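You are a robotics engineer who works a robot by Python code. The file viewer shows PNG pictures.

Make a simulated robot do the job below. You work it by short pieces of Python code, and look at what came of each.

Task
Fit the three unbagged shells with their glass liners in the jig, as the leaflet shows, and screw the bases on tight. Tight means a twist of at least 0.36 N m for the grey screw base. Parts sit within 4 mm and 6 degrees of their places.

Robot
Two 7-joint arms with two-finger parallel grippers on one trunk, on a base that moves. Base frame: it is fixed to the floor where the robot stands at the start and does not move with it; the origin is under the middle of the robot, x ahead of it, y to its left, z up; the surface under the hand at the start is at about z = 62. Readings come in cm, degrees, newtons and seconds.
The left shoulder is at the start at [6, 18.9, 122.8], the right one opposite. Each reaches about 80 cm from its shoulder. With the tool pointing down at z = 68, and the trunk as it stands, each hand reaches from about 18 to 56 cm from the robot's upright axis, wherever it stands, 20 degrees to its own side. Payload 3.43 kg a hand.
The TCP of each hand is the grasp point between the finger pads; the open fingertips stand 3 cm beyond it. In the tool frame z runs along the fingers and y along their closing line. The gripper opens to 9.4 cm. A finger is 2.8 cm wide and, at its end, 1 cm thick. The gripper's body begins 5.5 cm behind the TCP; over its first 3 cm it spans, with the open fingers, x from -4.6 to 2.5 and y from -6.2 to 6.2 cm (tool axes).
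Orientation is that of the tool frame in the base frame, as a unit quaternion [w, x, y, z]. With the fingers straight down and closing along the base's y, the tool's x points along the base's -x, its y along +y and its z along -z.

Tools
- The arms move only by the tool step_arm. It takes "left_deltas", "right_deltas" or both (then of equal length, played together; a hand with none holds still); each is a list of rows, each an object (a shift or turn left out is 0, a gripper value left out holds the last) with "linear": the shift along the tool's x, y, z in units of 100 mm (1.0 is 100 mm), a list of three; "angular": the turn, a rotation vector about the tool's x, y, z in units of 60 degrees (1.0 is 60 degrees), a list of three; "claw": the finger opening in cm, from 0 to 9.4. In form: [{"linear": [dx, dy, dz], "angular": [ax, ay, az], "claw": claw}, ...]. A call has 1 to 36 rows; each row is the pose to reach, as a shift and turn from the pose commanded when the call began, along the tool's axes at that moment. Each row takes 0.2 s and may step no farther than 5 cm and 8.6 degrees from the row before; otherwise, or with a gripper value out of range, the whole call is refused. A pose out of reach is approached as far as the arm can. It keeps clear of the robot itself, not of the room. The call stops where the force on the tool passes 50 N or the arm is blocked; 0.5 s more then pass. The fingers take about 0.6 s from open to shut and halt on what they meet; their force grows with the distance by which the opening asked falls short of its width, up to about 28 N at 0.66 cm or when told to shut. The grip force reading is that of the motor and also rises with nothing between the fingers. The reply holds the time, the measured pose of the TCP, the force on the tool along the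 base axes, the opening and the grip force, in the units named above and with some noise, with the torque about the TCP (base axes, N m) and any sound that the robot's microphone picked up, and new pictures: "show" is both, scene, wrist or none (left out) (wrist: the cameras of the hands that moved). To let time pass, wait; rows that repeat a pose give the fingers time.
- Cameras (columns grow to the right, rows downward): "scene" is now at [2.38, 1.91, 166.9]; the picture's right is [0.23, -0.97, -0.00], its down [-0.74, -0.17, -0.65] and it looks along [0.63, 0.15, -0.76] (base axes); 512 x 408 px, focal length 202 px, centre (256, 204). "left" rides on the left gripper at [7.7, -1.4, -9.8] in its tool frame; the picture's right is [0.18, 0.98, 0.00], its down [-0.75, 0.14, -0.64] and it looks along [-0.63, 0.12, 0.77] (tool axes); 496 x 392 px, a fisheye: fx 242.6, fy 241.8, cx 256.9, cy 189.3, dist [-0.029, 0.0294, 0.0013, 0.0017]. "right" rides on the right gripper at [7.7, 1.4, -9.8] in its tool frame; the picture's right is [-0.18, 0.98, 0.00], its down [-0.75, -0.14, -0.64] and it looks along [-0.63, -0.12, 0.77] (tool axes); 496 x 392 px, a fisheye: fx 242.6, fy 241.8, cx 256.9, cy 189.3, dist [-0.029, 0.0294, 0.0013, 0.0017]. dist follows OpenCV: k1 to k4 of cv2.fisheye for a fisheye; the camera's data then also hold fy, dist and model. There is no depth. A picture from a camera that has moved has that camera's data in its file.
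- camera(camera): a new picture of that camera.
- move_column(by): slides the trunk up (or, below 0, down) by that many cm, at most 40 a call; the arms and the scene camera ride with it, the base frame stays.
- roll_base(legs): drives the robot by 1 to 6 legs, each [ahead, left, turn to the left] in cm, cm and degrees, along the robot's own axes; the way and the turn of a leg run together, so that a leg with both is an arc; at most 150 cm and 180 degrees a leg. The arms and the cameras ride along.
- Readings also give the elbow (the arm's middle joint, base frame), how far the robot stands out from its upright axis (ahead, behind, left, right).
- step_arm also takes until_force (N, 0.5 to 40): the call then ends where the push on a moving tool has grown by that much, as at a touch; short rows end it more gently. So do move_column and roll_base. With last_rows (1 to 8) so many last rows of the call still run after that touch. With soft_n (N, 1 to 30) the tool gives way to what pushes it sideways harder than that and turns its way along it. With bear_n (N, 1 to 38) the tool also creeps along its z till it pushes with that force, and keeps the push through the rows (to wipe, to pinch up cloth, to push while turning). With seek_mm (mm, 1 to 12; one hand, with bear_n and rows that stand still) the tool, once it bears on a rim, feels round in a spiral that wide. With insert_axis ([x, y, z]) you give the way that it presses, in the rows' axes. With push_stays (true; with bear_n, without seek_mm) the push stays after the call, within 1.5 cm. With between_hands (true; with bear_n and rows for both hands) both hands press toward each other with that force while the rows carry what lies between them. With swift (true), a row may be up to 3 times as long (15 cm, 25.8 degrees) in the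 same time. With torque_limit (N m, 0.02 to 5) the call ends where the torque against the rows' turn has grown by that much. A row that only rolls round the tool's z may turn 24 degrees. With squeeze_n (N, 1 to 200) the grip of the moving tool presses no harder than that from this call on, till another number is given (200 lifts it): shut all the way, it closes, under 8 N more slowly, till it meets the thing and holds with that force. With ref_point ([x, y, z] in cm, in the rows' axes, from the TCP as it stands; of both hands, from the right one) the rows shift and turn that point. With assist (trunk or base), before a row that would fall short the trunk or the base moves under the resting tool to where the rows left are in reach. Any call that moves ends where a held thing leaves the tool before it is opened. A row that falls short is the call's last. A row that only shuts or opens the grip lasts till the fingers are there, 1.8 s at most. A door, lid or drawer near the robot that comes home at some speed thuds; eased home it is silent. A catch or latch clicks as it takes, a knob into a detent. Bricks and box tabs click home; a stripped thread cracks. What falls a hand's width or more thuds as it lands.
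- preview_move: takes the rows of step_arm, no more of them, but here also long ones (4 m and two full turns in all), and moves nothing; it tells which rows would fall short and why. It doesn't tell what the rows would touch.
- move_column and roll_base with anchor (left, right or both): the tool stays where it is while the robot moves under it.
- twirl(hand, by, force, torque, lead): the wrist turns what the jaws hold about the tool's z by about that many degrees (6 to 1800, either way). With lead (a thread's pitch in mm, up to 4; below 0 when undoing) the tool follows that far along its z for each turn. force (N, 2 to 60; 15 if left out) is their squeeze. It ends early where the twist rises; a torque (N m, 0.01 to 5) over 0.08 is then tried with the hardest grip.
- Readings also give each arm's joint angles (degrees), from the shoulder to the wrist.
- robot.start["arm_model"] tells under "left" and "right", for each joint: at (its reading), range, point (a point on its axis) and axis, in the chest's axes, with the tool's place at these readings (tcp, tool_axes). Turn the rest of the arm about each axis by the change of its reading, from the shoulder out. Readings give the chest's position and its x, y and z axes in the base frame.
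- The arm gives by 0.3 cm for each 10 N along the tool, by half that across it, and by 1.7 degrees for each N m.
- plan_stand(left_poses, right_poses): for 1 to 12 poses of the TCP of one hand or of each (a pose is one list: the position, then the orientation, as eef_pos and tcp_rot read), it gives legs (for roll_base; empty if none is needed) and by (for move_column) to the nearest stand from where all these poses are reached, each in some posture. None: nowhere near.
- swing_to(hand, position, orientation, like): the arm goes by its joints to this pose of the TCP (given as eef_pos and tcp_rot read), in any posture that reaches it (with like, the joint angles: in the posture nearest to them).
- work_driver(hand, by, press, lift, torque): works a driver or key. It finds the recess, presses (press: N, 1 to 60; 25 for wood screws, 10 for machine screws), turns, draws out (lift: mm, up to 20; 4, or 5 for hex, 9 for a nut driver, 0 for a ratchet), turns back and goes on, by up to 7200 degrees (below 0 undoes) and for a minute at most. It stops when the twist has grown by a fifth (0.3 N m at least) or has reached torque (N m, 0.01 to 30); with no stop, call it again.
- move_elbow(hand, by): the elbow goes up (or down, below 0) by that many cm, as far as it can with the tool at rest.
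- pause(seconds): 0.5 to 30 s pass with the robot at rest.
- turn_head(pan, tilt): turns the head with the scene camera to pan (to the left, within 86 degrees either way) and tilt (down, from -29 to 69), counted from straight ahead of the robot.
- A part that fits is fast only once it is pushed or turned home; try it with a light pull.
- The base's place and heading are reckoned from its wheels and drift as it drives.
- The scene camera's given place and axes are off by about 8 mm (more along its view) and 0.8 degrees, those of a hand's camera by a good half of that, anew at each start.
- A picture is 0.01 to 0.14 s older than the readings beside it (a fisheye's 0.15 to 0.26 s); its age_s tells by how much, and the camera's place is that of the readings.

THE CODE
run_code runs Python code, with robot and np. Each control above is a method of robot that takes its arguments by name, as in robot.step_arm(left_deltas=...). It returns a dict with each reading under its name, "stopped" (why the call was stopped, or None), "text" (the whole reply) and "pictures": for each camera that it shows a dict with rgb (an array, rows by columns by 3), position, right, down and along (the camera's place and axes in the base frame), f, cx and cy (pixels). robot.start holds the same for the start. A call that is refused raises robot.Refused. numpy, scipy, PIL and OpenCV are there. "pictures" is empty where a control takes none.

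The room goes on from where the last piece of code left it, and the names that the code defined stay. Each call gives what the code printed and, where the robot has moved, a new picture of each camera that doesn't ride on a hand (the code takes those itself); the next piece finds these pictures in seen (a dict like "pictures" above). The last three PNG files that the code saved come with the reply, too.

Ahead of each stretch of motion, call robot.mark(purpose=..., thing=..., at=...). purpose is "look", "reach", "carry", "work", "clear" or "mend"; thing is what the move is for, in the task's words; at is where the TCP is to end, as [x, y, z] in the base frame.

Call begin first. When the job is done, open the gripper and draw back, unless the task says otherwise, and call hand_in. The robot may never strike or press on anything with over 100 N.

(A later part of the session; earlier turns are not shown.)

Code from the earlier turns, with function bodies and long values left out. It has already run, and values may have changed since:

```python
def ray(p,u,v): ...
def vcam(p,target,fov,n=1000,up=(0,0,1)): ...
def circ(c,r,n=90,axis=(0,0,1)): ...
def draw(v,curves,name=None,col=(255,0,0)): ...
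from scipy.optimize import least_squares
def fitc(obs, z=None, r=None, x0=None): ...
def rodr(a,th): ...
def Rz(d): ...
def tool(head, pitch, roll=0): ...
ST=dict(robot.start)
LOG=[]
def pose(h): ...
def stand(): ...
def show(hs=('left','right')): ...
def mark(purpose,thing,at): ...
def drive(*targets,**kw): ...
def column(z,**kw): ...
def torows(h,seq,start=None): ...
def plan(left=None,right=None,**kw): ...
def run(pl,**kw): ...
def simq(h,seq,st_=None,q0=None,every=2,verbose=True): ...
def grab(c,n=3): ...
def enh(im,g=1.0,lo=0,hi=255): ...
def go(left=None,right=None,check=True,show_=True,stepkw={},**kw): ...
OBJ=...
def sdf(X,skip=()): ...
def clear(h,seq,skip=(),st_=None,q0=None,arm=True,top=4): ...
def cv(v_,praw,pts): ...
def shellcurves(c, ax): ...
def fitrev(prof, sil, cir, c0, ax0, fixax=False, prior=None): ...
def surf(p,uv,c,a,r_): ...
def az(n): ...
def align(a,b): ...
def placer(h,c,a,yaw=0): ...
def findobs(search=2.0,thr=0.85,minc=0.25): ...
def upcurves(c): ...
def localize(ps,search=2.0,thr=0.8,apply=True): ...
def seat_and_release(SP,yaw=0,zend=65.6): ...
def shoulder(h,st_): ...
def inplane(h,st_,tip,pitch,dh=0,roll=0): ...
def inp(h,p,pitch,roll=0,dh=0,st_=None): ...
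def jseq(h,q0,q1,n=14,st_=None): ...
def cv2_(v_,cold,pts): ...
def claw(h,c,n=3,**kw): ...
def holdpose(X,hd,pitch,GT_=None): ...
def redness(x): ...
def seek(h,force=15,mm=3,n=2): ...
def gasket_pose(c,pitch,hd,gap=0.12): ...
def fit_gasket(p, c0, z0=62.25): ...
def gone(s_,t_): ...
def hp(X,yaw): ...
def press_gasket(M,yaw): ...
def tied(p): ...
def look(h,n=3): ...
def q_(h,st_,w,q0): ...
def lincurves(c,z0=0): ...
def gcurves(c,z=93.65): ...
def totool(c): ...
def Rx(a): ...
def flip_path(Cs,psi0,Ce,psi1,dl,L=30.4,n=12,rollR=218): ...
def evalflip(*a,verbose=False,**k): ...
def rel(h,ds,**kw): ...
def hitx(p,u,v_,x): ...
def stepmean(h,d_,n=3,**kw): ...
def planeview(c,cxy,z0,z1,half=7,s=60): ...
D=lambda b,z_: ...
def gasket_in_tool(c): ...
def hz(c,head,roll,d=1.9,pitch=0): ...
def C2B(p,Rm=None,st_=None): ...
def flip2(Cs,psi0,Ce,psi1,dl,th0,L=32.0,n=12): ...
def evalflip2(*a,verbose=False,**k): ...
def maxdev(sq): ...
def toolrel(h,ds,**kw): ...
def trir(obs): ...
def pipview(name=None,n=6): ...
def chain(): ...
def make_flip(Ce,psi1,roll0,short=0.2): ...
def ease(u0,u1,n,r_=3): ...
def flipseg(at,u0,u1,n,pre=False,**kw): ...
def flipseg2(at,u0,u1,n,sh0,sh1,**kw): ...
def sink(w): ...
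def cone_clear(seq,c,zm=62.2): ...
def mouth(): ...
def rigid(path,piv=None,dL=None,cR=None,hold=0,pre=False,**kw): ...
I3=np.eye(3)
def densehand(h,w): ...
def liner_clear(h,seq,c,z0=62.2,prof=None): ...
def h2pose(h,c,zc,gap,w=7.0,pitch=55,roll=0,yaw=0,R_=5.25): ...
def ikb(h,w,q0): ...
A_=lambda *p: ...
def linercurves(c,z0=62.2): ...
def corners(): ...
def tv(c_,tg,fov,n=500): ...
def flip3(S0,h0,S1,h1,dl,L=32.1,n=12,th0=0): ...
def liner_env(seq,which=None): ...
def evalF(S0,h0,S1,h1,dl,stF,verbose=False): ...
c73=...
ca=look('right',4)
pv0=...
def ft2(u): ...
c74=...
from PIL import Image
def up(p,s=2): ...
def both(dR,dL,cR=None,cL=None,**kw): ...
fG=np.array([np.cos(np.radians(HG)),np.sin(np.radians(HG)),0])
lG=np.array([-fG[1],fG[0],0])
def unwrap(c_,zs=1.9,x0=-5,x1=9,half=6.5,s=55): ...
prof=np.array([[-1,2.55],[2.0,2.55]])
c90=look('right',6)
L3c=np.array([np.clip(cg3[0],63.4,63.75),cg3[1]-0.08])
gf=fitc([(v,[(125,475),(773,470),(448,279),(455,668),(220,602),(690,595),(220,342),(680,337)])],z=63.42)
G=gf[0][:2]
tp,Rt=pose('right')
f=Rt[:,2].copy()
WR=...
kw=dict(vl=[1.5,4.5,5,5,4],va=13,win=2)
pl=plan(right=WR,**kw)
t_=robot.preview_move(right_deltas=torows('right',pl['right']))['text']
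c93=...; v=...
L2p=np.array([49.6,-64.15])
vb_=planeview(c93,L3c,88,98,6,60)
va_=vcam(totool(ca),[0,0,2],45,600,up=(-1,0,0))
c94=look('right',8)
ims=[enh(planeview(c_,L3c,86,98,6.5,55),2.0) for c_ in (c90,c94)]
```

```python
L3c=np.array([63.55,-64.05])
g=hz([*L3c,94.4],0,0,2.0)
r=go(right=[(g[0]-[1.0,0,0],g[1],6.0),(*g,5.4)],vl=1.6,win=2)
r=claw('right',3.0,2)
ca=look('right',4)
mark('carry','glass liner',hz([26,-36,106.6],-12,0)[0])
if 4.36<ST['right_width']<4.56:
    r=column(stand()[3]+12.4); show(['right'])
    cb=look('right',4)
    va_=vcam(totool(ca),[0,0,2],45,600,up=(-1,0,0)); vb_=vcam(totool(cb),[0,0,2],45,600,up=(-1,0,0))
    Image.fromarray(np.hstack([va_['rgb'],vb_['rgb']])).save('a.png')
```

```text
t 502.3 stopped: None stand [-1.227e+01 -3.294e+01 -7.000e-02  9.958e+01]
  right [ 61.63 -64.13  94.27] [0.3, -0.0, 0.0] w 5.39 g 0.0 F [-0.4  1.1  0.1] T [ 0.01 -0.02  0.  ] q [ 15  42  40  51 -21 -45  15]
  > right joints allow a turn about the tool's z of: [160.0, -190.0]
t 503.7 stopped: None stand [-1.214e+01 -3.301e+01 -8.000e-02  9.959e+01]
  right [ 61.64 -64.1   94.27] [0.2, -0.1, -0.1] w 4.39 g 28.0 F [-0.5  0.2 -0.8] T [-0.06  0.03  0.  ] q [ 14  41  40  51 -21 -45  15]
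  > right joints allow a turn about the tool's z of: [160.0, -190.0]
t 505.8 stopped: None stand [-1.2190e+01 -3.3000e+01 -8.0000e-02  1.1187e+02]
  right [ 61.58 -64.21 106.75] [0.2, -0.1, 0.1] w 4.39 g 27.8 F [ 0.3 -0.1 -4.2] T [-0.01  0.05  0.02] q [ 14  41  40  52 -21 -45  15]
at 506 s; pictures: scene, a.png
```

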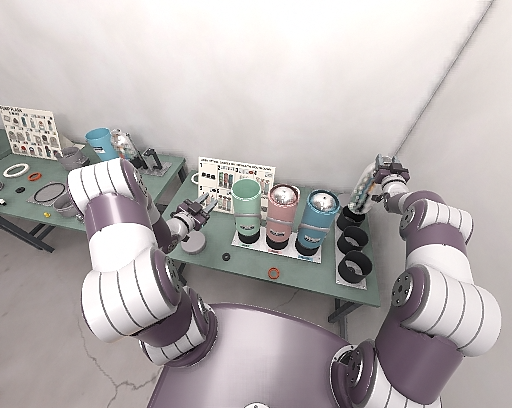

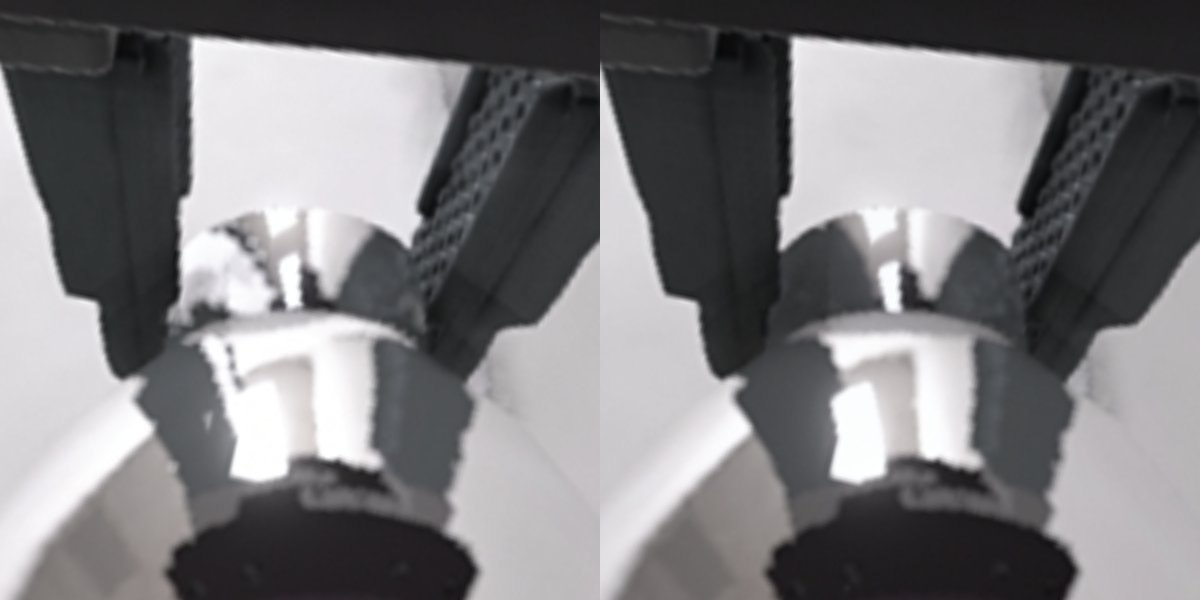

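```python
OBJ.pop('liner3',None)
r=drive((-28,-33,0)); show()
ps=[grab('scene',6),grab('right',4),grab('left',4)]; print(localize(ps),stand())
tp,Rt=pose('right'); tl,Rl=pose('left')
S0=np.array([26.0,-36.0]); H0=-12; DL=20
gR=hz([*S0,106.6],H0,0); gL=hz([*S0,72.2],H0+DL,0)
WR=[(A_(38,-63.5,107.0),tool(0,0,0)),(A_(28.5,-59,107.0),tool(-4,0,0)),(A_(24.5,-47,106.8),tool(-9,0,0)),gR]
WL=[(A_(17,-9,91),tool(-6,9,14),3),(A_(18.5,-19,77),tool(3,2,3),3),(A_(21,-29,72.2),tool(7,0,0),3),(*gL,3)]
kw=dict(vl=[3.5,4.2,4.2,3],va=5,win=3)
pl=plan(right=WR,left=WL,**kw); print(len(pl['right']),liner_env(pl['right'][1:]))
for rr,rl in list(zip(pl['right'],pl['left']))[::2]: print('tip',(rr[0]+rr[1]@[31.7,0,1.9]).round(1),'left',rl[0].round(1))
for h in pl: clear(h,pl[h][1:],top=3)
t_=robot.preview_move(**{h+'_deltas':torows(h,pl[h]) for h in pl})['text']; print(t_)
Rs_,Ls_=flip3((*S0,90.5),H0,(G[0],G[1]-0.25,91.5),-22,DL,n=24)
ex={'right':[pl['right'][i] for i in (3,8,12,-1)]+Rs_,'left':[pl['left'][i] for i in (3,8,12,-1)]+Ls_}
print('flip:',robot.preview_move(**{h+'_deltas':torows(h,ex[h]) for h in ex})['text'])
```

```text
t 507.8 stopped: None stand [-27.85 -33.1   -0.35 111.79]
  left [ 15.62  -3.03 100.96] [-12.0, 13.9, 21.9] w 3.04 g 0.2 F [ 0.1  0.8 -0.3] T [ 0.02 -0.01 -0.01] q [ 41   4  57 112 -54 -72 -16]
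  right [ 45.71 -64.44 106.83] [-0.2, -0.1, 0.1] w 4.39 g 27.8 F [ 0.3 -0.  -3.5] T [ 0.01  0.06 -0.03] q [ 14  41  40  52 -21 -45  15]
shift [-0.05  0.03  0.25] n [12  0  7] med px 0.14 sd [0.07 0.21 0.18]
[-0.05296222  0.0331108   0.25478855] (np.float64(-27.752259696650647), np.float64(-33.194145699283034), np.float64(-0.097901330190108), np.float64(111.79))
18 [(2.4, 'rack2'), (2.5, 'rack1'), (6.0, 'blue')]
tip [ 47.5 -64.1  75.1] left [ 15.7  -3.3 100.4]
tip [ 44.5 -63.9  75.2] left [16.2 -5.5 96.7]
tip [ 40.  -63.2  75.3] left [17.  -9.2 90.9]
tip [ 35.6 -61.5  75.3] left [ 17.7 -13.6  84.6]
tip [ 31.4 -58.8  75.3] left [ 18.5 -18.4  78.6]
tip [ 28.3 -52.9  75.2] left [ 19.8 -24.2  74.5]
tip [ 26.6 -46.1  75.1] left [ 21.4 -29.6  72.5]
tip [ 26.1 -40.2  75. ] left [ 22.9 -33.5  72.2]
tip [ 26.  -36.5  74.9] left [ 24.  -35.9  72.2]
left clearance [(6.9, 'hand', 'table', 16), (7.4, 'hand', 'gasket', 16), (10.9, 'hand', 'blue', 16)]
   ik err 0.0 min margin 12 min|J6| 76 end q [-44  96  33  38  53 -82 -11]
right clearance [(8.2, 'hand', 'wallR', 0), (8.9, 'arm', 'wallR', 0), (9.6, 'wrist', 'wallR', 0)]
   ik err 0.0 min margin 27 min|J6| 47 end q [-39  22  40 100  52 -78 -14]
every row is in reach
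flip: every row is in reach
at 508 s; pictures: scene
```

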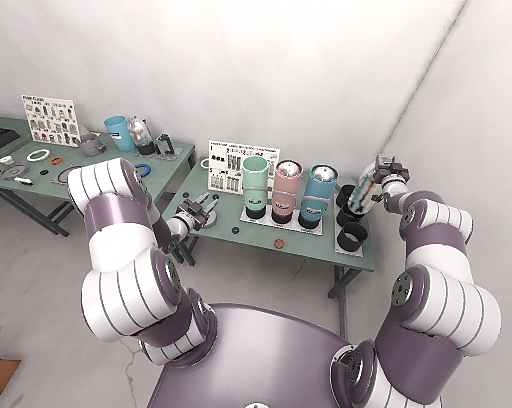

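```python
r=run(pl); show()
cl2=look('left',8); t2=totool(cl2); tl,Rl=pose('left'); tp,Rt=pose('right')
pb=Rl.T@(tp+Rt@[30.8,0,1.9]-tl); print('expected pip base in left tool',pb.round(2))
v=vcam(t2,[-2.6,0,2],24,800,up=(-1,0,0)); w2=ST['left_width']/2
draw(v,[circ(pb,0.45,axis=(1,0,0))]+[np.array([[x_,y_,z_] for z_ in np.arange(0,3.01,0.25)]) for x_ in(-1.35,) for y_ in(-w2,w2)],'a.png')
```

```text
t 511.7 stopped: None stand [-2.785e+01 -3.321e+01 -1.000e-01  1.118e+02]
  left [ 24.17 -36.11  72.11] [8.0, -0.1, 0.2] w 3.04 g 0.1 F [0.2 0.  0.6] T [0.04 0.03 0.03] q [-44  94  38  32  53 -81 -12]
  right [ 23.85 -35.76 106.52] [-11.8, -0.0, 0.1] w 4.39 g 28.3 F [-0.4 -0.2 -3.6] T [0.02 0.05 0.  ] q [-39   9  60  86  53 -75 -19]
  > left joints allow a turn about the tool's z of: [160.0, -80.0] / right joints allow a turn about the tool's z of: [200.0, -160.0]
expected pip base in left tool [-3.61 -0.2   1.54]
at 512 s; pictures: scene, a.png
```

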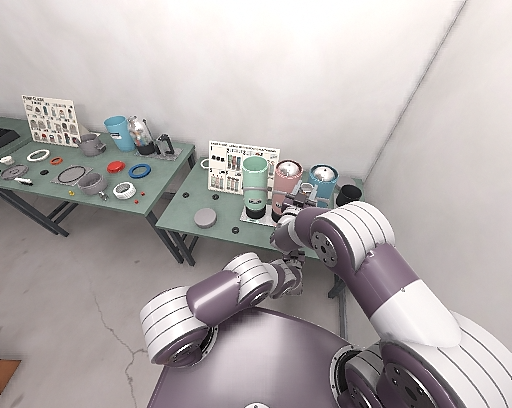

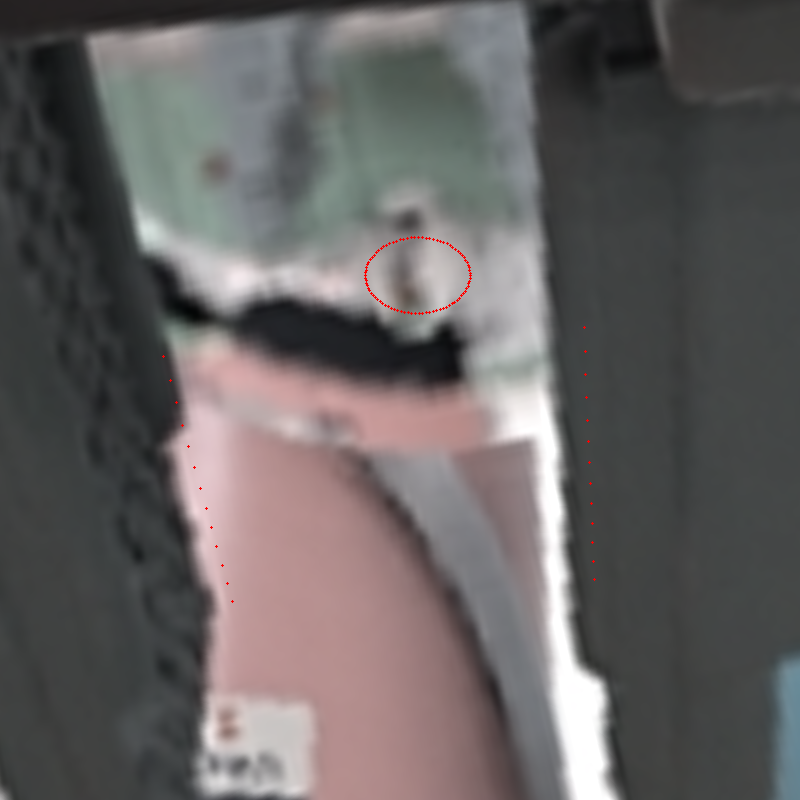

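```python
mark('reach','glass liner',tl+[0,0,2.3])
xs=[0.5,1.0,1.5,1.9,2.15,2.4,2.65,2.9,3.1]
r=toolrel('left',[(-x_,max(-0.3,-0.25*x_),max(-0.45,-0.35*x_),max(1.8,3.0-0.9*x_)) for x_ in xs],until_force=2.5)
if r['stopped']:
    r=toolrel('left',[(-0.1,0,0,1.3),(-0.25,0,0,0.72),(-0.35,0,0,0.72),(-0.35,0,0,0.72),(-0.35,0,0,0.72)]); chain()
    pv1=pipview(); Image.fromarray(np.hstack([pv0['rgb'],pv1['rgb']])).save('a.png')
```

```text
t 513.8 stopped: stopped in row 8 (left hand): the force on the tool changed by as much as was asked; the commanded pose now lies on the row's line, as far along as the tool got stand [-2.7770e+01 -3.3250e+01 -1.0000e-01  1.1204e+02]
  left [ 23.8  -36.28  74.56] [7.9, 0.0, 0.2] w 1.84 g 0.1 F [ 0.3 -0.1 -1.6] T [-0.04  0.01  0.  ] q [-44  86  46  34  53 -81 -12]
  > left joints allow a turn about the tool's z of: [10.0, -80.0] / stopped in row 8 (left hand): the force on the tool changed by as much as was asked; the commanded pose now lies on the row's line, as far along as the tool got
t 515.0 stopped: None stand [-2.7860e+01 -3.3260e+01 -1.0000e-01  1.1227e+02]
  left [ 23.76 -36.46  74.55] [7.9, 0.2, 0.4] w 0.95 g 16.3 F [ 0.8  0.2 -3.4] T [-0.05  0.13  0.  ] q [-44  86  47  32  54 -81 -12]
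  > left joints allow a turn about the tool's z of: [10.0, -70.0]
left F(tool) [2.1 0.3 0.2] right F(tool) [-2.6 -0.2 -0.2] right T(tool) [ 0.03  0.14 -0.2 ] sumF [-0.1  0.2  0.6] left in right frame [32.3  -0.53 -0.09] w 0.95 4.39
at 515 s; pictures: scene, a.png
```

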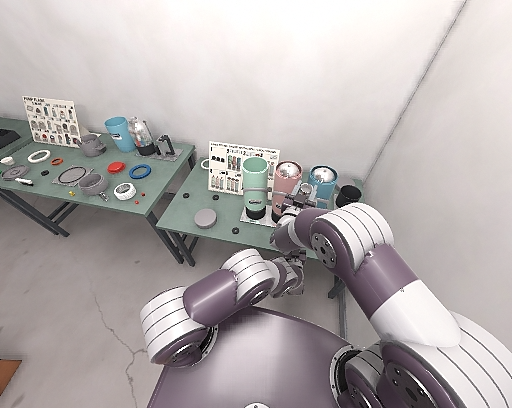

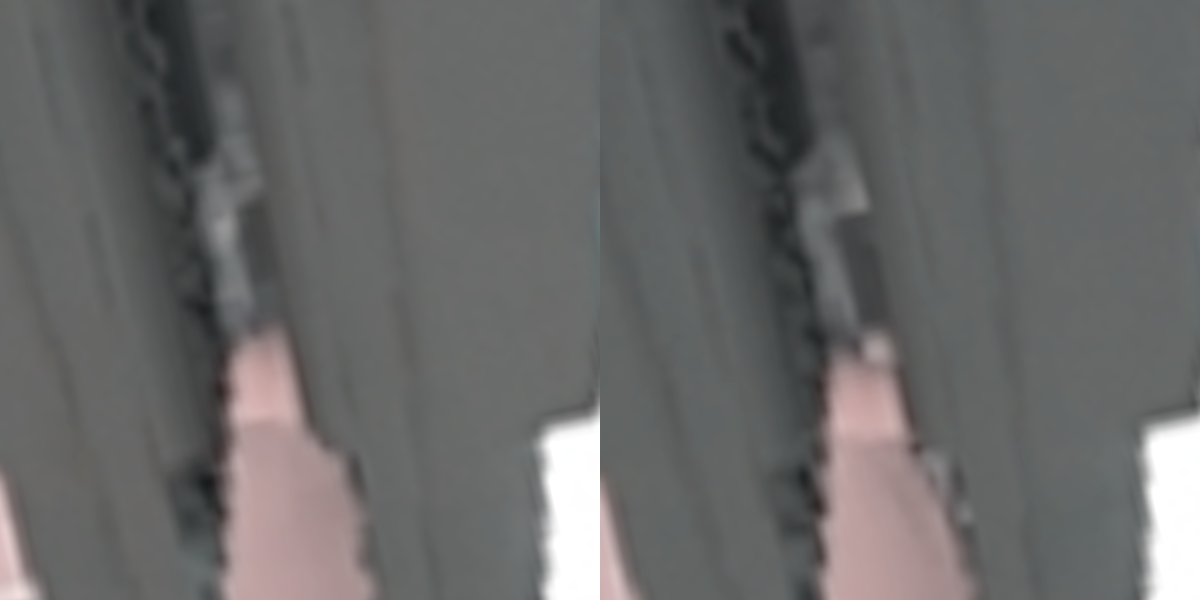

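```python
for l in LOG:
    if 'right_eef_pos' in l and (412<l['clock']<428 or l['clock']>511):
        d=np.linalg.norm(np.array(l['right_eef_pos'])-l['left_eef_pos'])
        print(l['clock'],round(d,2),l['left_width'],l['left_grasp_force'],l['left_wrist_force'],l['right_wrist_force'],l['right_torque'],l['chest position'][2])
ft=make_flip((G[0]+0.3,G[1]-0.25,91.9),-22,0,short=0.9)
us=list(ease(0,1,30)); s0=ft(0)
t_=robot.preview_move(right_deltas=torows('right',[ft(u)[0] for u in us],s0[0][:2]),left_deltas=torows('left',[ft(u)[1] for u in us],s0[1][:2]))['text']; print(t_)
print(liner_env([ft(u)[0] for u in us]))
for h,i in(('right',0),('left',1)): clear(h,[ft(u)[i] for u in us],top=2)
```

```text
415.6 34.56 3.0 0.0 [0.2, -0.3, -0.3] [-0.1, -0.5, -3.7] [-0.01, 0.08, 0.02] 108.23
417.9 32.39 1.79 0.0 [0.1, -0.1, -1.6] [0.1, -0.2, -2.7] [0.04, 0.02, -0.01] 109.25
418.9 32.2 0.96 17.7 [-0.3, 0.3, -2.6] [0.5, -0.5, 3.2] [-0.09, -0.07, 0.01] 109.25
422.7 32.17 0.87 15.6 [-1.1, 2.4, -4.7] [1.2, -3.0, 0.1] [0.49, 0.02, -0.21] 109.29
426.3 32.41 0.84 14.7 [0.7, -1.3, 10.1] [0.1, 0.9, -15.5] [-0.08, 0.17, -0.04] 109.57
427.9 32.37 0.85 14.6 [-0.5, -1.1, 12.1] [-0.6, 0.3, -15.8] [-0.04, 0.27, 0.01] 101.2
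511.7 34.41 3.04 0.1 [0.2, 0.1, 0.6] [-0.3, -0.3, -3.6] [0.0, 0.05, 0.0] 111.8
513.8 32.14 1.84 0.1 [0.3, 0.0, -1.6] [-0.2, -0.5, -2.4] [0.02, 0.1, -0.01] 112.04
515.0 32.31 0.95 16.3 [0.7, 0.5, -3.4] [-0.2, -0.7, 3.5] [-0.22, 0.1, -0.03] 112.27
psi0 -11.7 th0 -0.3 C0 [ 25.8 -36.2  90.7] fix deg 0.42
every row is in reach
[(3.5, 'pink'), (5.5, 'mint'), (6.8, 'domeP')]
right clearance [(8.1, 'hand', 'gasket', 25), (8.4, 'hand', 'table', 26)]
   ik err 0.0 min margin 18 min|J6| 75 end q [-47  95  35  24  71 -80 154]
left clearance [(5.0, 'hand', 'table', 5), (5.1, 'hand', 'mint', 16)]
   ik err 0.0 min margin 8 min|J6| 71 end q [  -2    7   63   87  -43  -71 -164]
at 515 s; pictures: scene
```

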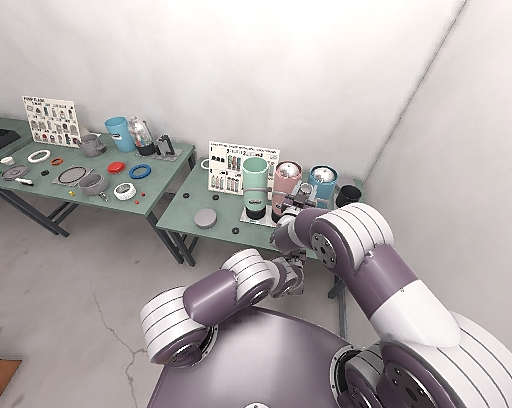

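```python
mark('carry','glass liner',ft(1)[0][0])
r=flipseg(ft,0,0.5,16)
pv2=pipview(); Image.fromarray(np.hstack([pv1['rgb'],pv2['rgb']])).save('a.png')
```

```text
t 518.7 stopped: None stand [-2.7770e+01 -3.3160e+01 -1.0000e-01  1.1272e+02]
  left [ 28.93 -17.52  90.91] [-16.4, -19.6, 90.5] w 0.9 g 15.2 F [ 1.2  6.6 -5.3] T [0.04 0.1  0.13] q [   4   58   62   54  -20 -103  -88]
  right [ 19.76 -48.31  91.06] [-17.4, 0.0, 90.9] w 4.39 g 27.7 F [-1.5 -7.3  0.3] T [ 0.63 -0.26 -0.18] q [-24  26  84  70  42 -90  91]
  > left joints allow a turn about the tool's z of: [80.0, -260.0] / right joints allow a turn about the tool's z of: [80.0, -270.0]
left F(tool) [ 6.9 -4.  -2. ] right F(tool) [-6.7  0.1  0.9] right T(tool) [-0.06 -0.18  0.68] sumF [ 0.3  0.1 -4.4] left in right frame [32.12 -0.63 -0.45] w 0.9 4.39
at 519 s; pictures: scene, a.png
```

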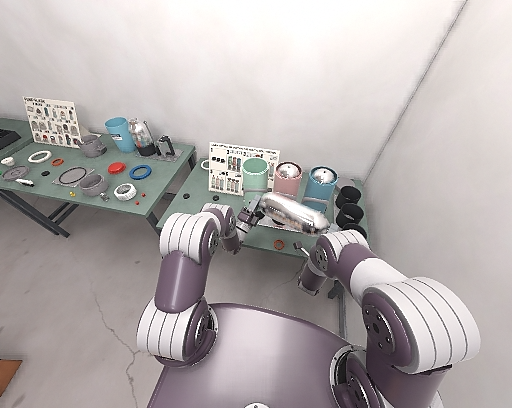

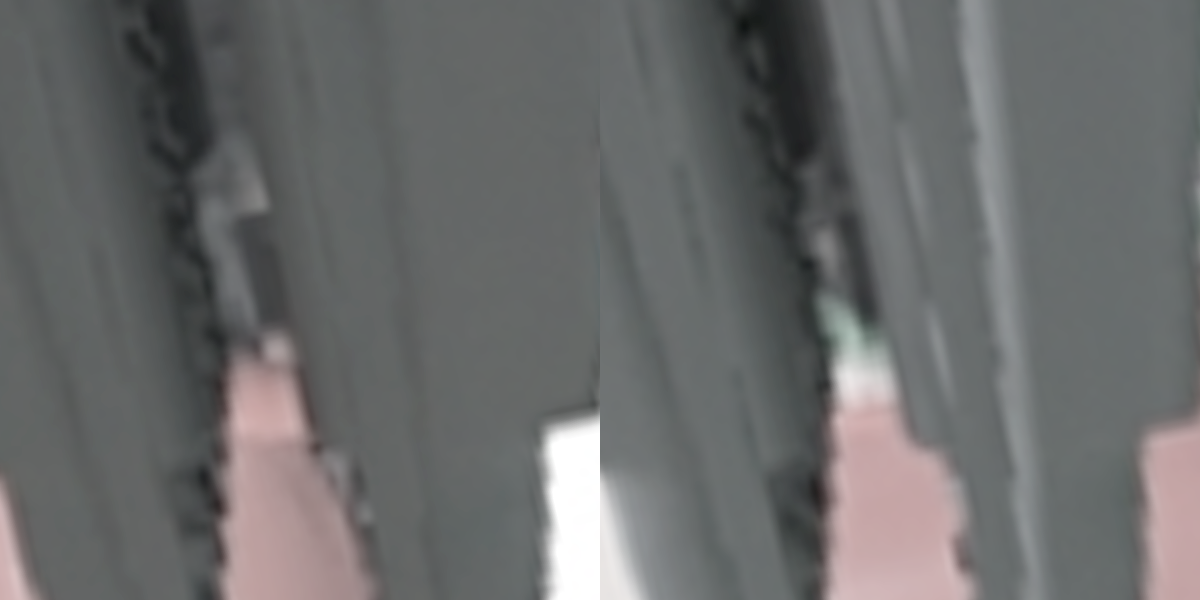

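```python
us=list(ease(0.5,1,16)); s0=ft(0.5)
t_=robot.preview_move(right_deltas=torows('right',[ft(u)[0] for u in us],s0[0][:2]),left_deltas=torows('left',[ft(u)[1] for u in us],s0[1][:2]))['text']; print(t_)
if 'every row' in t_:
    r=flipseg2(ft,0.5,1.0,16,0.0,-0.05)
    tp,Rt=pose('right'); tl,Rl=pose('left'); print('neck',(tp+1.9*Rt[:,2]).round(2),'pip',(tl+1.9*Rl[:,2]).round(2))
    c95=look('right',8); Image.fromarray(np.hstack([unwrap(c74,x0=-6,x1=9),unwrap(c95,x0=-6,x1=9)])).save('a.png')
```

```text
every row is in reach
t 523.0 stopped: None stand [-2.7770e+01 -3.3120e+01 -1.0000e-01  1.1293e+02]
  left [ 25.21 -28.7  107.71] [-41.6, -0.7, -179.4] w 0.85 g 13.8 F [-0.7 -0.4  5. ] T [-0.06 -0.05  0.02] q [  -1    2   70   82  -43  -71 -163]
  right [ 24.99 -29.23  75.51] [-21.9, 0.8, -179.8] w 4.39 g 28.3 F [ 0.6 -0.9 -8.7] T [ 0.16  0.31 -0.05] q [-47  96  36  20  72 -80 153]
  > left joints allow a turn about the tool's z of: [10.0, -340.0] / right joints allow a turn about the tool's z of: [0.0, -330.0]
left F(tool) [ 4.7  0.6 -0.9] right F(tool) [-9.4 -0.1  1.5] right T(tool) [-0.05 -0.35  0.03] sumF [ 0.1 -0.3 -4.8] left in right frame [32.2  -0.66 -0.45] w 0.85 4.39
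neck [ 26.75 -29.94  75.48] pip [ 26.63 -29.96 107.73]
at 523 s; pictures: scene, a.png
```

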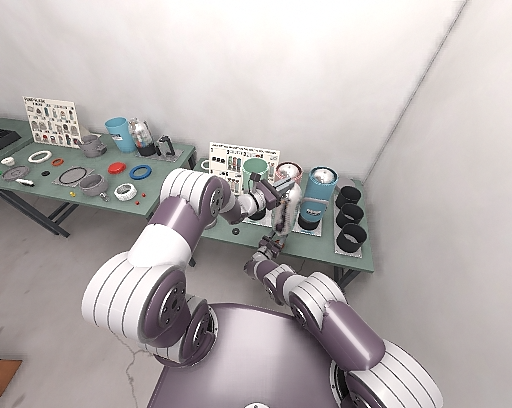

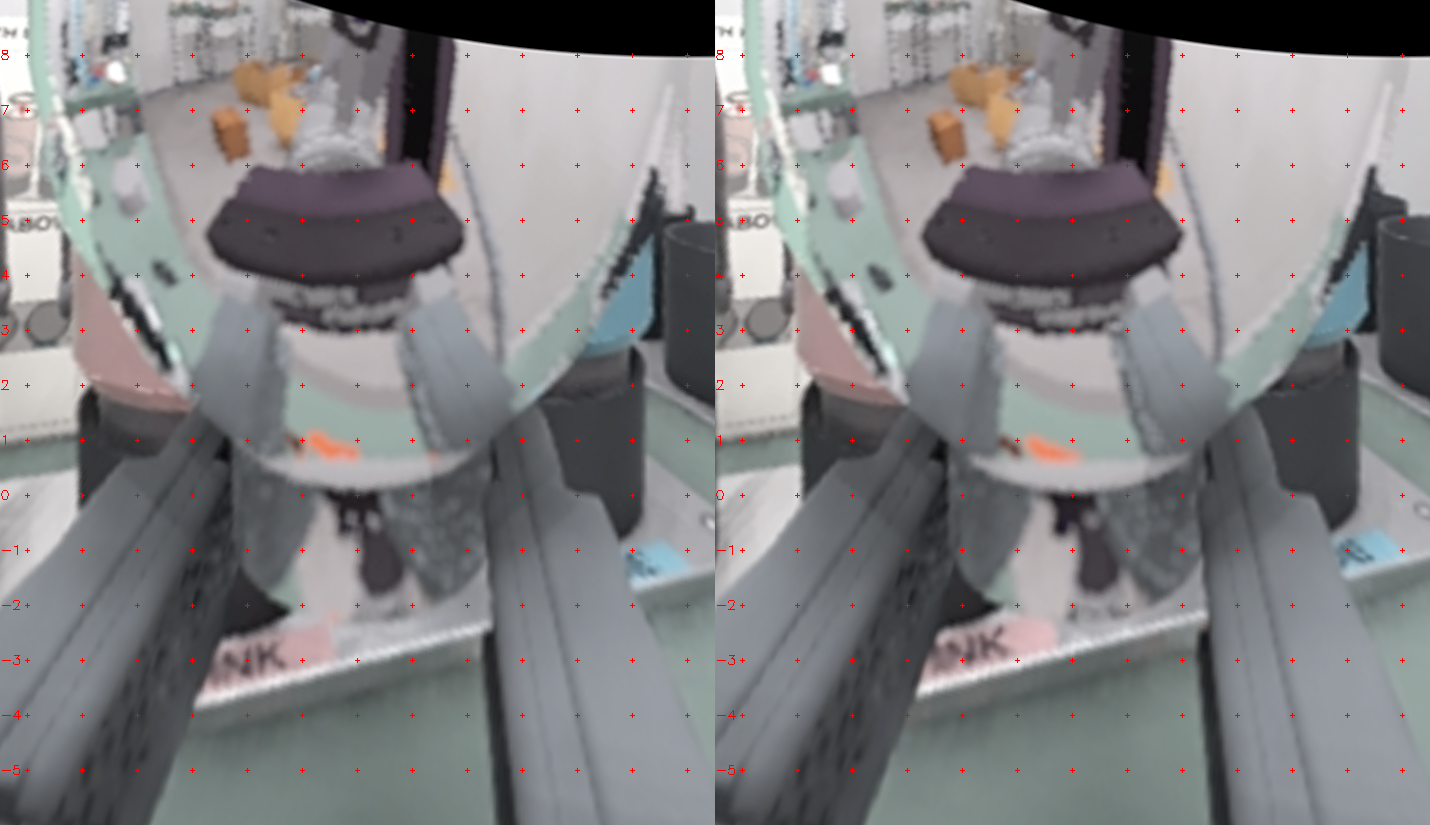

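```python
for l in LOG:
    if 'right_eef_pos' in l and (300<l['clock']<320):
        print(l['clock'],l['right_eef_pos'][2],l['left_eef_pos'][2],'wL',l['left_width'],l['left_grasp_force'],'wR',l['right_width'],l['right_grasp_force'],l['left_wrist_force'],l['right_wrist_force'],l['stopped'])
ps=[grab('scene',6),grab('right',4),grab('left',4)]; print(localize(ps,apply=False))
```

```text
300.1 111.02 135.57 wL 0.85 16.1 wR 4.45 27.9 [-0.5, 2.9, 0.4] [0.5, -2.6, -4.5] None
302.6 107.2 139.36 wL 0.8 14.8 wR 4.45 28.2 [0.5, 0.5, 3.4] [-0.1, -0.5, -8.1] None
304.8 107.0 139.1 wL 0.96 16.1 wR 4.45 28.2 [0.0, 0.3, 8.2] [1.0, 0.1, -12.2] None
311.2 67.2 99.09 wL 0.95 15.1 wR 4.45 28.2 [0.2, -0.2, 7.7] [0.3, 0.1, -11.3] None
313.4 65.17 95.79 wL 0.85 11.2 wR 6.69 3.0 [0.3, 0.9, 9.9] [0.4, 0.5, -8.0] None
316.2 65.29 94.72 wL 0.64 24.0 wR 9.4 0.1 [0.2, 1.6, 14.1] [0.6, 0.3, 0.5] None
319.4 65.28 94.39 wL 0.95 14.0 wR 9.4 0.2 [0.7, 0.2, 4.8] [-0.5, 0.0, 0.3] None
shift [-0.08  0.63 -0.45] n [11  4  4] med px 0.18 sd [0.03 0.09 0.08]
[-0.08395575  0.63195168 -0.45238514]
at 523 s; pictures: none, as the robot has not moved
```

```python
mark('carry','glass liner',hz([*G,66.9],-22,180)[0])
r=toolrel('left',[(-0.1,0,0,1.3),(-0.3,0,0,1.3),(-0.5,0,0,1.3),(-0.55,0,0,0.0),(-0.55,0,0,0.0),(-0.55,0,0,0.0)],squeeze_n=10); chain()
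tp,Rt=pose('right')
r=column(stand()[3]-(tp[2]-68.6)); ST.pop('left_mean force',None); ST.pop('right_mean force',None); show(); chain()
c96=look('right',8); v=vcam(c96,[*G,64.3],40,900); v['rgb']=enh(v['rgb'],0.8); draw(v,[circ([*G,63.42],2.53,n=40)],'a.png')
```

```text
t 524.8 stopped: None stand [-2.7770e+01 -3.3120e+01 -1.0000e-01  1.1293e+02]
  left [ 25.3  -28.78 107.36] [-41.5, -0.9, -179.5] w 0.92 g 12.7 F [-1.1  0.4 12.6] T [-0.12 -0.03  0.06] q [  -2    3   70   82  -42  -72 -164]
  > left joints allow a turn about the tool's z of: [10.0, -340.0]
left F(tool) [13.   0.6 -0.7] right F(tool) [-17.4  -0.1   1.5] right T(tool) [-0.05 -0.35  0.03] sumF [-0.1 -0.1 -4.4] left in right frame [31.95 -0.63 -0.5 ] w 0.92 4.39
t 526.1 stopped: None stand [-2.7790e+01 -3.3110e+01 -1.0000e-01  1.0625e+02]
  left [ 25.36 -28.83 100.63] [-41.6, -0.9, -179.4] w 0.92 g 12.4 F [-0.   0.2 12.6] T [-0.13 -0.05  0.08] q [  -2    3   70   81  -42  -72 -164]
  right [ 24.94 -29.37  68.49] [-22.0, 1.1, -179.8] w 4.39 g 27.3 F [  0.6  -0.9 -15.8] T [ 0.26  0.38 -0.09] q [-48  97  34  21  72 -80 154]
left F(tool) [12.6 -0.3  0. ] right F(tool) [-15.8   0.7   1.2] right T(tool) [-0.09 -0.45  0.1 ] sumF [ 0.6 -0.7 -3.2] left in right frame [32.13 -0.8  -0.41] w 0.92 4.39
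at 526 s; pictures: scene, a.png
```

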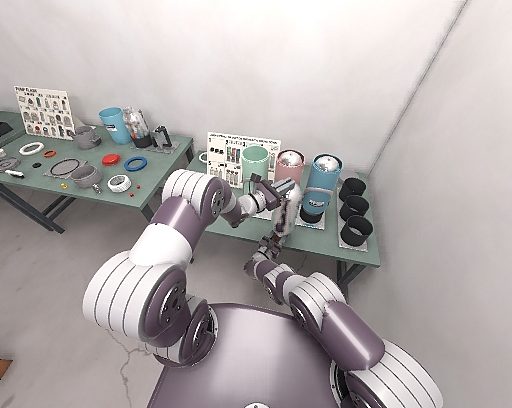

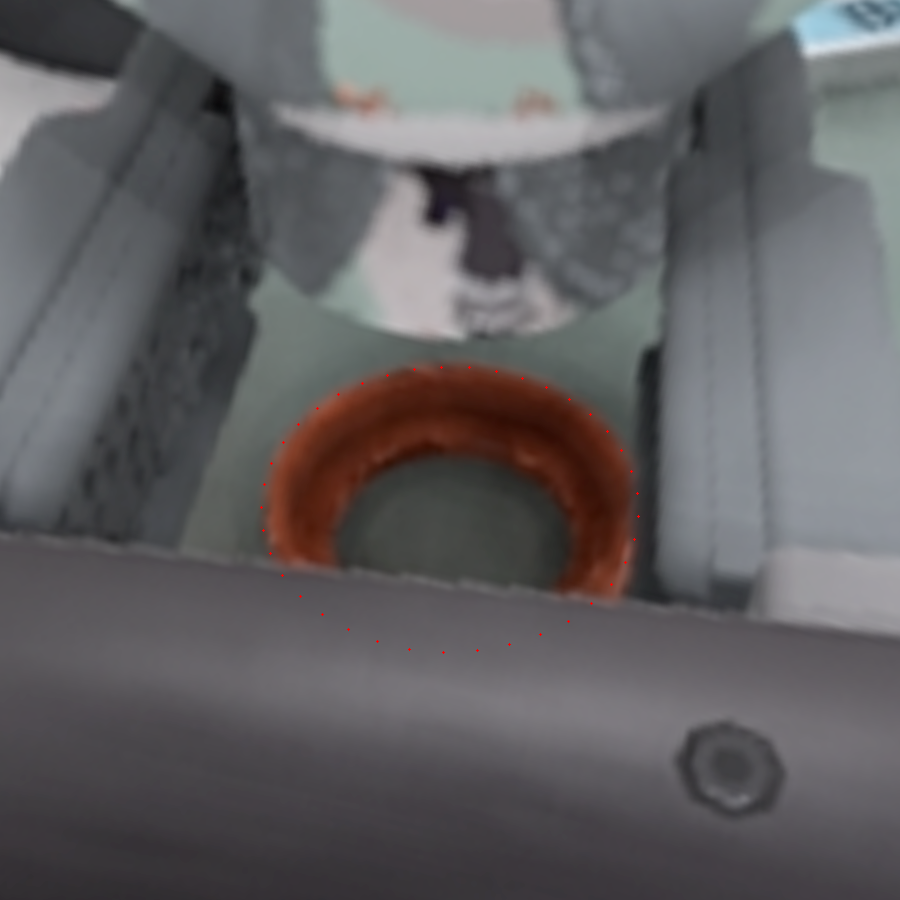

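```python
gf=fitc([(v,[(268,500),(283,440),(330,393),(400,367),(450,363),(520,372),(590,410),(628,470),(635,520)])],z=63.42); print(gf)
ws=[4.55+0.34*i for i in range(0,7)]+[6.59]*2
dz=[1.75*min(1,(i+1)/6) for i in range(len(ws))]
r=both([(0,0,-z_) for z_ in dz],[(0,0,-z_-sink(w_)+0.05+0.3*min(1,i/6)) for i,(z_,w_) in enumerate(zip(dz,ws))],cR=ws); chain()
c97=look('right',8); v=vcam(c97,[*G,64.2],26,1000); v['rgb']=enh(v['rgb'],0.65); draw(v,[],'a.png')
```

```text
(array([ 26.7 , -30.01,  63.42,   2.49]), np.float64(0.023))
t 528.1 stopped: None stand [-2.768e+01 -3.309e+01 -1.000e-01  1.056e+02]
  left [ 25.36 -28.73  98.45] [-41.6, -1.3, -179.2] w 0.79 g 8.4 F [-0.6 -1.3 17.4] T [-0.21 -0.25  0.  ] q [  -2    7   69   81  -42  -74 -166]
  right [ 24.97 -29.41  67.36] [-21.9, 1.1, -180.0] w 6.03 g 5.7 F [  0.4   0.3 -15.7] T [0.02 0.27 0.  ] q [-48  99  28  27  72 -80 156]
  > right hand out of reach, approached as far as the arm can: row 5 (row 5: the arm would meet the robot's body; short by 0.6 cm and 0.0 degrees) / left joints allow a turn about the tool's z of: [10.0, -340.0] / right joints allow a turn about the tool's z of: [0.0, -150.0]
left F(tool) [17.4  1.1  0.8] right F(tool) [-15.7  -0.4   0.6] right T(tool) [-0.   -0.26 -0.08] sumF [-0.2 -1.   1.7] left in right frame [31.09 -0.78 -0.47] w 0.79 6.03
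at 528 s; pictures: scene, a.png
```

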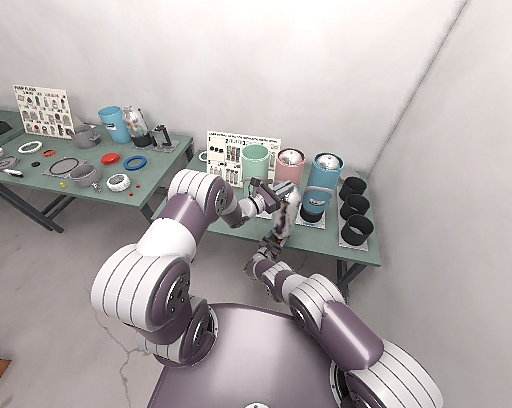

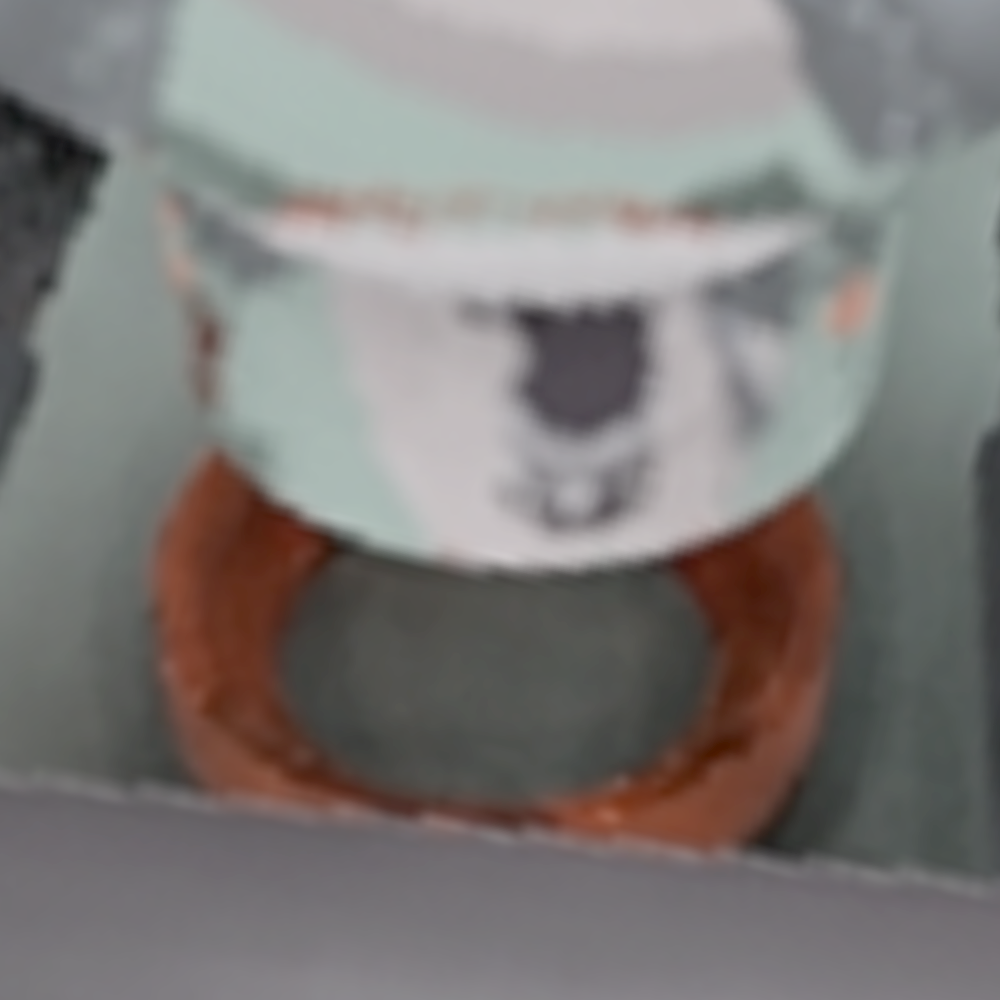

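```python
mark('mend','glass liner',pose('right')[0]+[0,0,3])
r=toolrel('left',[(0,0,0,1.3),(0,0,0,0.0),(0,0,0,0.0),(0,0,0,0.0)]); chain()
zs=[0.4,1.1,1.9,2.6,3.0,3.0,3.0]
r=both([(0,0,z_) for z_ in zs],[(0,0,z_) for z_ in zs]); chain()
```

```text
t 529.7 stopped: None stand [-2.768e+01 -3.309e+01 -1.000e-01  1.056e+02]
  left [ 25.25 -28.74  98.31] [-41.7, -1.0, -179.2] w 0.95 g 13.3 F [-0.5 -0.2 14.6] T [-0.13 -0.12  0.06] q [  -2    7   69   81  -42  -74 -166]
  > left joints allow a turn about the tool's z of: [10.0, -340.0]
left F(tool) [15.2 -0.1  0.4] right F(tool) [-13.3  -0.2   0.3] right T(tool) [-0.03 -0.26 -0.08] sumF [0.2 0.  1.9] left in right frame [30.73 -0.71 -0.48] w 0.95 6.03
t 531.4 stopped: None stand [-2.768e+01 -3.309e+01 -1.000e-01  1.056e+02]
  left [ 25.33 -28.79 101.62] [-41.8, -1.3, -179.3] w 0.95 g 13.2 F [ 0.3  0.4 22.8] T [-0.22 -0.07  0.  ] q [  -2    2   67   84  -43  -71 -163]
  right [ 24.87 -29.42  70.89] [-21.9, 1.1, 179.9] w 6.0 g 6.2 F [  0.8   0.4 -26.7] T [ 0.06  0.42 -0.03] q [-48  87  36  34  71 -81 158]
  > left joints allow a turn about the tool's z of: [10.0, -340.0] / right joints allow a turn about the tool's z of: [20.0, -330.0]
left F(tool) [22.3 -0.2 -0.2] right F(tool) [-26.6   0.    0.8] right T(tool) [-0.03 -0.41 -0.1 ] sumF [-0.4  0.3 -4.4] left in right frame [30.73 -0.72 -0.41] w 0.95 6.0
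at 531 s; pictures: scene
```

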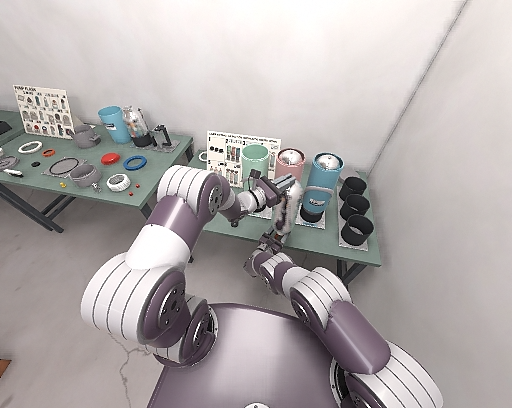

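```python
mp=[(203,400),(222,455),(290,512),(380,552),(470,571),(540,573),(640,562),(740,528),(820,475),(865,420)]
vt=totool(dict(v,tcp=c97['tcp']))
for xm in (-1.7,-1.5,-1.3):
    P=np.array([(lambda d:vt['position']+d*(xm-vt['position'][0])/d[0])(ray(vt,*p_)) for p_ in mp])
    s=least_squares(lambda x:np.hypot(P[:,1]-x[0],P[:,2]-x[1])-x[2],[0,1.9,2.3]); print(xm,s.x.round(2),np.abs(s.fun).max().round(2))
    if xm==-1.5: MT=np.array([xm,*s.x[:2]])
g3,_=fitrev(prof,[(v,[(157,640),(172,715),(836,650),(822,720)])],[(v,1.22,2.55,[(153,590),(172,515),(210,460),(840,580),(820,505)]),(v,1.22,2.45,[(170,670),(230,745),(330,800),(620,815),(750,745),(815,665)])],np.array([*G,62.2]),[0,0,1],fixax=True,prior=np.array([0.003,0.003,10]))
G=g3[:2].copy(); m2=mouth(); print(MT,m2,'off',((m2-g3)@fG).round(2),((m2-g3)@lG).round(2))
tgt=g3+(-0.1*fG)+(-0.4*lG); d_=tgt-m2; d_[2]=0; print(d_)
us=ease(0,1,8,2)
mark('work','orange gasket',hz([*G,64.9],-22,180)[0])
r=rigid([(d_*u,rodr(fG,np.radians(-8*u))) for u in us],dL=[(0,0,0.35),(0,0,0.7),(0,0,0.95)],hold=2); chain(); print(mouth())
```

```text
-1.7 [0.11 1.85 2.25] 0.04
-1.5 [0.14 1.6  2.2 ] 0.04
-1.3 [0.17 1.35 2.15] 0.04
fit [ 26.68 -29.98  62.2 ] [0. 0. 1.] tilt 0.0 res [-0.04 -0.06 -0.02 -0.04  0.04  0.05  0.06  0.04  0.03 -0.05 -0.03  0.01
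  0.01  0.03  0.01]
[-1.5         0.14314028  1.59771834] [ 26.26757886 -30.14322138  69.35884551] off -0.32 -0.31
[ 0.17233129 -0.16881318  0.        ]
t 533.5 stopped: None stand [-2.767e+01 -3.308e+01 -1.000e-01  1.056e+02]
  left [ 27.23 -24.66 101.44] [-41.2, -3.1, 172.9] w 0.92 g 12.2 F [0.  0.  7.4] T [-0.05 -0.11  0.01] q [   6    7   65   80  -49  -74 -153]
  right [ 25.24 -29.18  71.09] [-22.3, 0.4, 171.9] w 6.0 g 4.7 F [ -0.5  -0.8 -10.9] T [-0.06  0.18 -0.04] q [-47  88  34  34  71 -82 149]
  > left joints allow a turn about the tool's z of: [20.0, -330.0] / right joints allow a turn about the tool's z of: [30.0, -320.0]
left F(tool) [ 7.  -0.4 -0. ] right F(tool) [-10.3  -0.3   0.3] right T(tool) [-0.02 -0.14 -0.12] sumF [ 0.3  0.  -3.4] left in right frame [30.74 -0.6  -0.09] w 0.92 6.0
[ 26.57288704 -30.10607234  69.61395136]
at 534 s; pictures: scene
```

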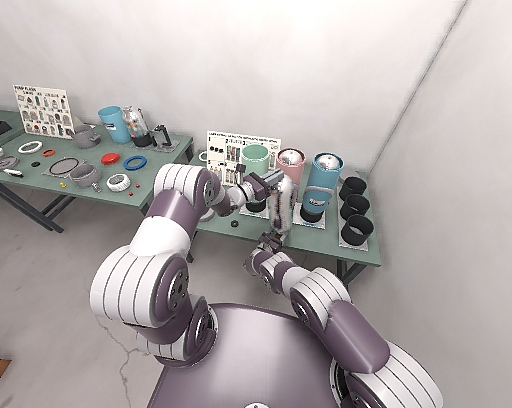

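```python
r=column(stand()[3]-(mouth()[2]-64.65)); ST.pop('left_mean force',None); ST.pop('right_mean force',None); show(); chain()
c98=look('right',10); v=vcam(c98,[*G,63.6],26,1000); v['rgb']=enh(v['rgb'],0.65)
tp,Rt=pose('right'); draw(v,[circ([*G,63.42],2.55,n=40),circ(mouth(),2.22,axis=Rt[:,0],n=40)],'a.png'); m2=mouth(); print(m2,'off',((m2-g3)@fG).round(2),((m2-g3)@lG).round(2))
```

```text
t 534.7 stopped: None stand [-2.783e+01 -3.309e+01 -1.000e-01  1.006e+02]
  left [ 27.24 -24.67  96.72] [-41.0, -3.2, 173.0] w 0.92 g 12.1 F [-0.   1.3  7.6] T [-0.12 -0.1   0.03] q [   5    7   65   80  -49  -74 -153]
  right [ 25.24 -29.34  66.17] [-22.1, 0.6, 171.9] w 6.0 g 5.8 F [ -1.1  -0.9 -12.9] T [0.03 0.21 0.03] q [-47  88  34  35  71 -82 150]
left F(tool) [ 7.7 -0.  -0.4] right F(tool) [-13.   -0.5  -0.6] right T(tool) [ 0.06 -0.2  -0.05] sumF [-1.1  0.4 -5.3] left in right frame [30.96 -0.72 -0.22] w 0.92 6.0
[ 26.56989718 -30.26242097  64.68915905] off 0.0 -0.31
at 535 s; pictures: scene, a.png
```

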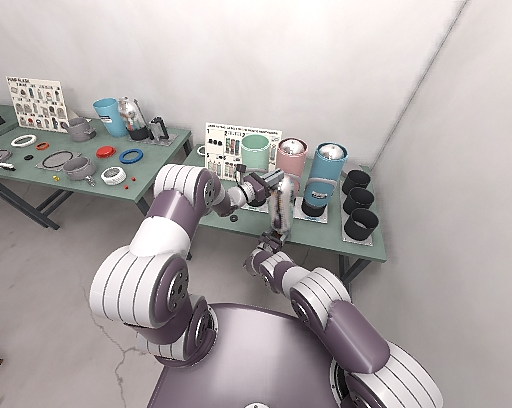

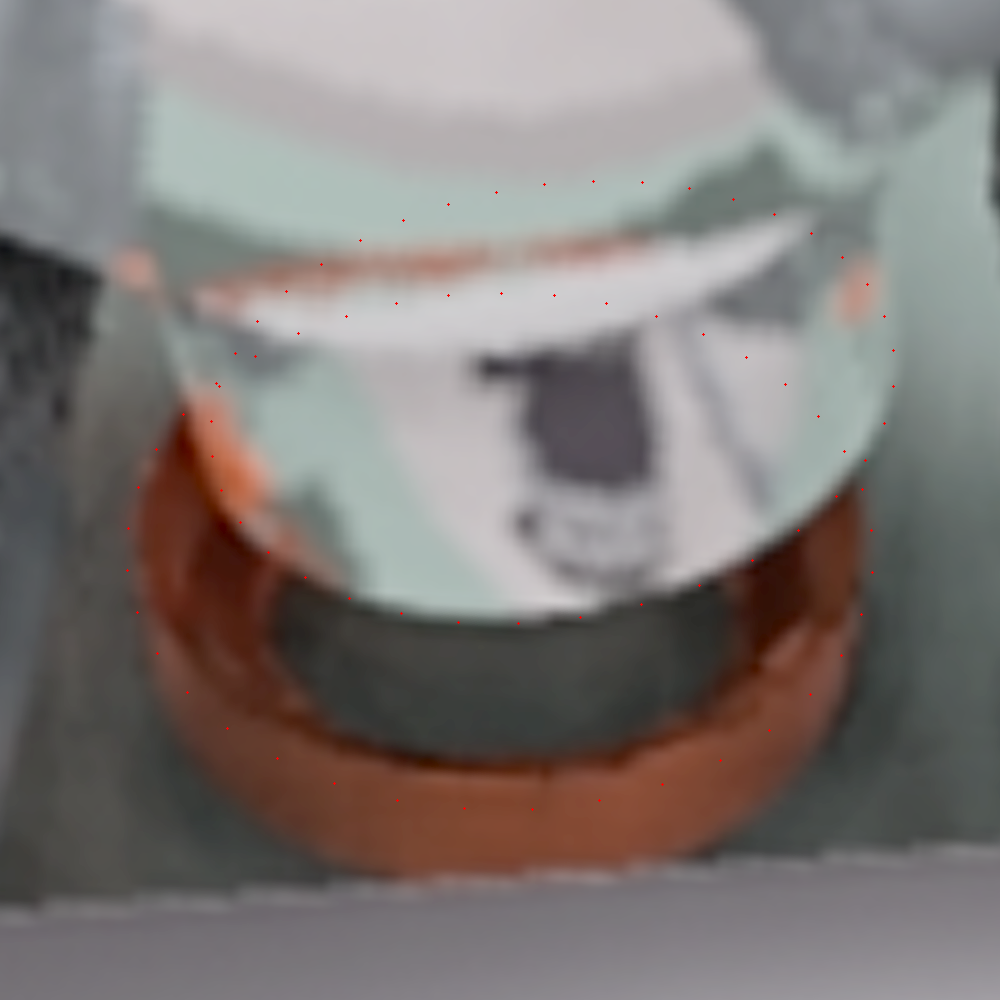

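```python
pth=[(-0.03*fG+l_*lG+[0,0,-z_],I3) for l_,z_ in [(0,0.3),(0,0.6),(0.02,0.85),(0.08,1.05),(0.18,1.2),(0.28,1.3),(0.34,1.38)]]
r=rigid(pth,hold=2); chain()
c99=look('right',8); v=vcam(c99,[*G,63.6],26,900); v['rgb']=enh(v['rgb'],0.65)
draw(v,[circ([*G,63.42],2.55,n=40)],'a.png'); m2=mouth(); print(m2,'off',((m2-g3)@fG).round(2),((m2-g3)@lG).round(2))
```

```text
t 536.6 stopped: None stand [-27.82 -33.08  -0.11 100.59]
  left [ 27.24 -24.26  95.29] [-41.2, -3.1, 172.9] w 0.92 g 12.5 F [-0.   1.   5.3] T [-0.08 -0.06  0.  ] q [   6    9   66   79  -49  -76 -154]
  right [ 25.34 -29.13  64.86] [-22.3, 0.5, 171.9] w 6.0 g 5.8 F [-0.5 -1.1 -7.9] T [0.01 0.2  0.  ] q [-48  93  30  31  72 -81 148]
  > left joints allow a turn about the tool's z of: [20.0, -330.0] / right joints allow a turn about the tool's z of: [30.0, -320.0]
left F(tool) [ 4.9  0.3 -0.1] right F(tool) [-8.7 -0.4 -0.1] right T(tool) [ 0.03 -0.19 -0.07] sumF [-0.5 -0.2 -3.8] left in right frame [30.86 -0.88 -0.35] w 0.92 6.0
[ 26.67514392 -30.06181493  63.38174034] off 0.02 -0.08
at 537 s; pictures: scene, a.png
```

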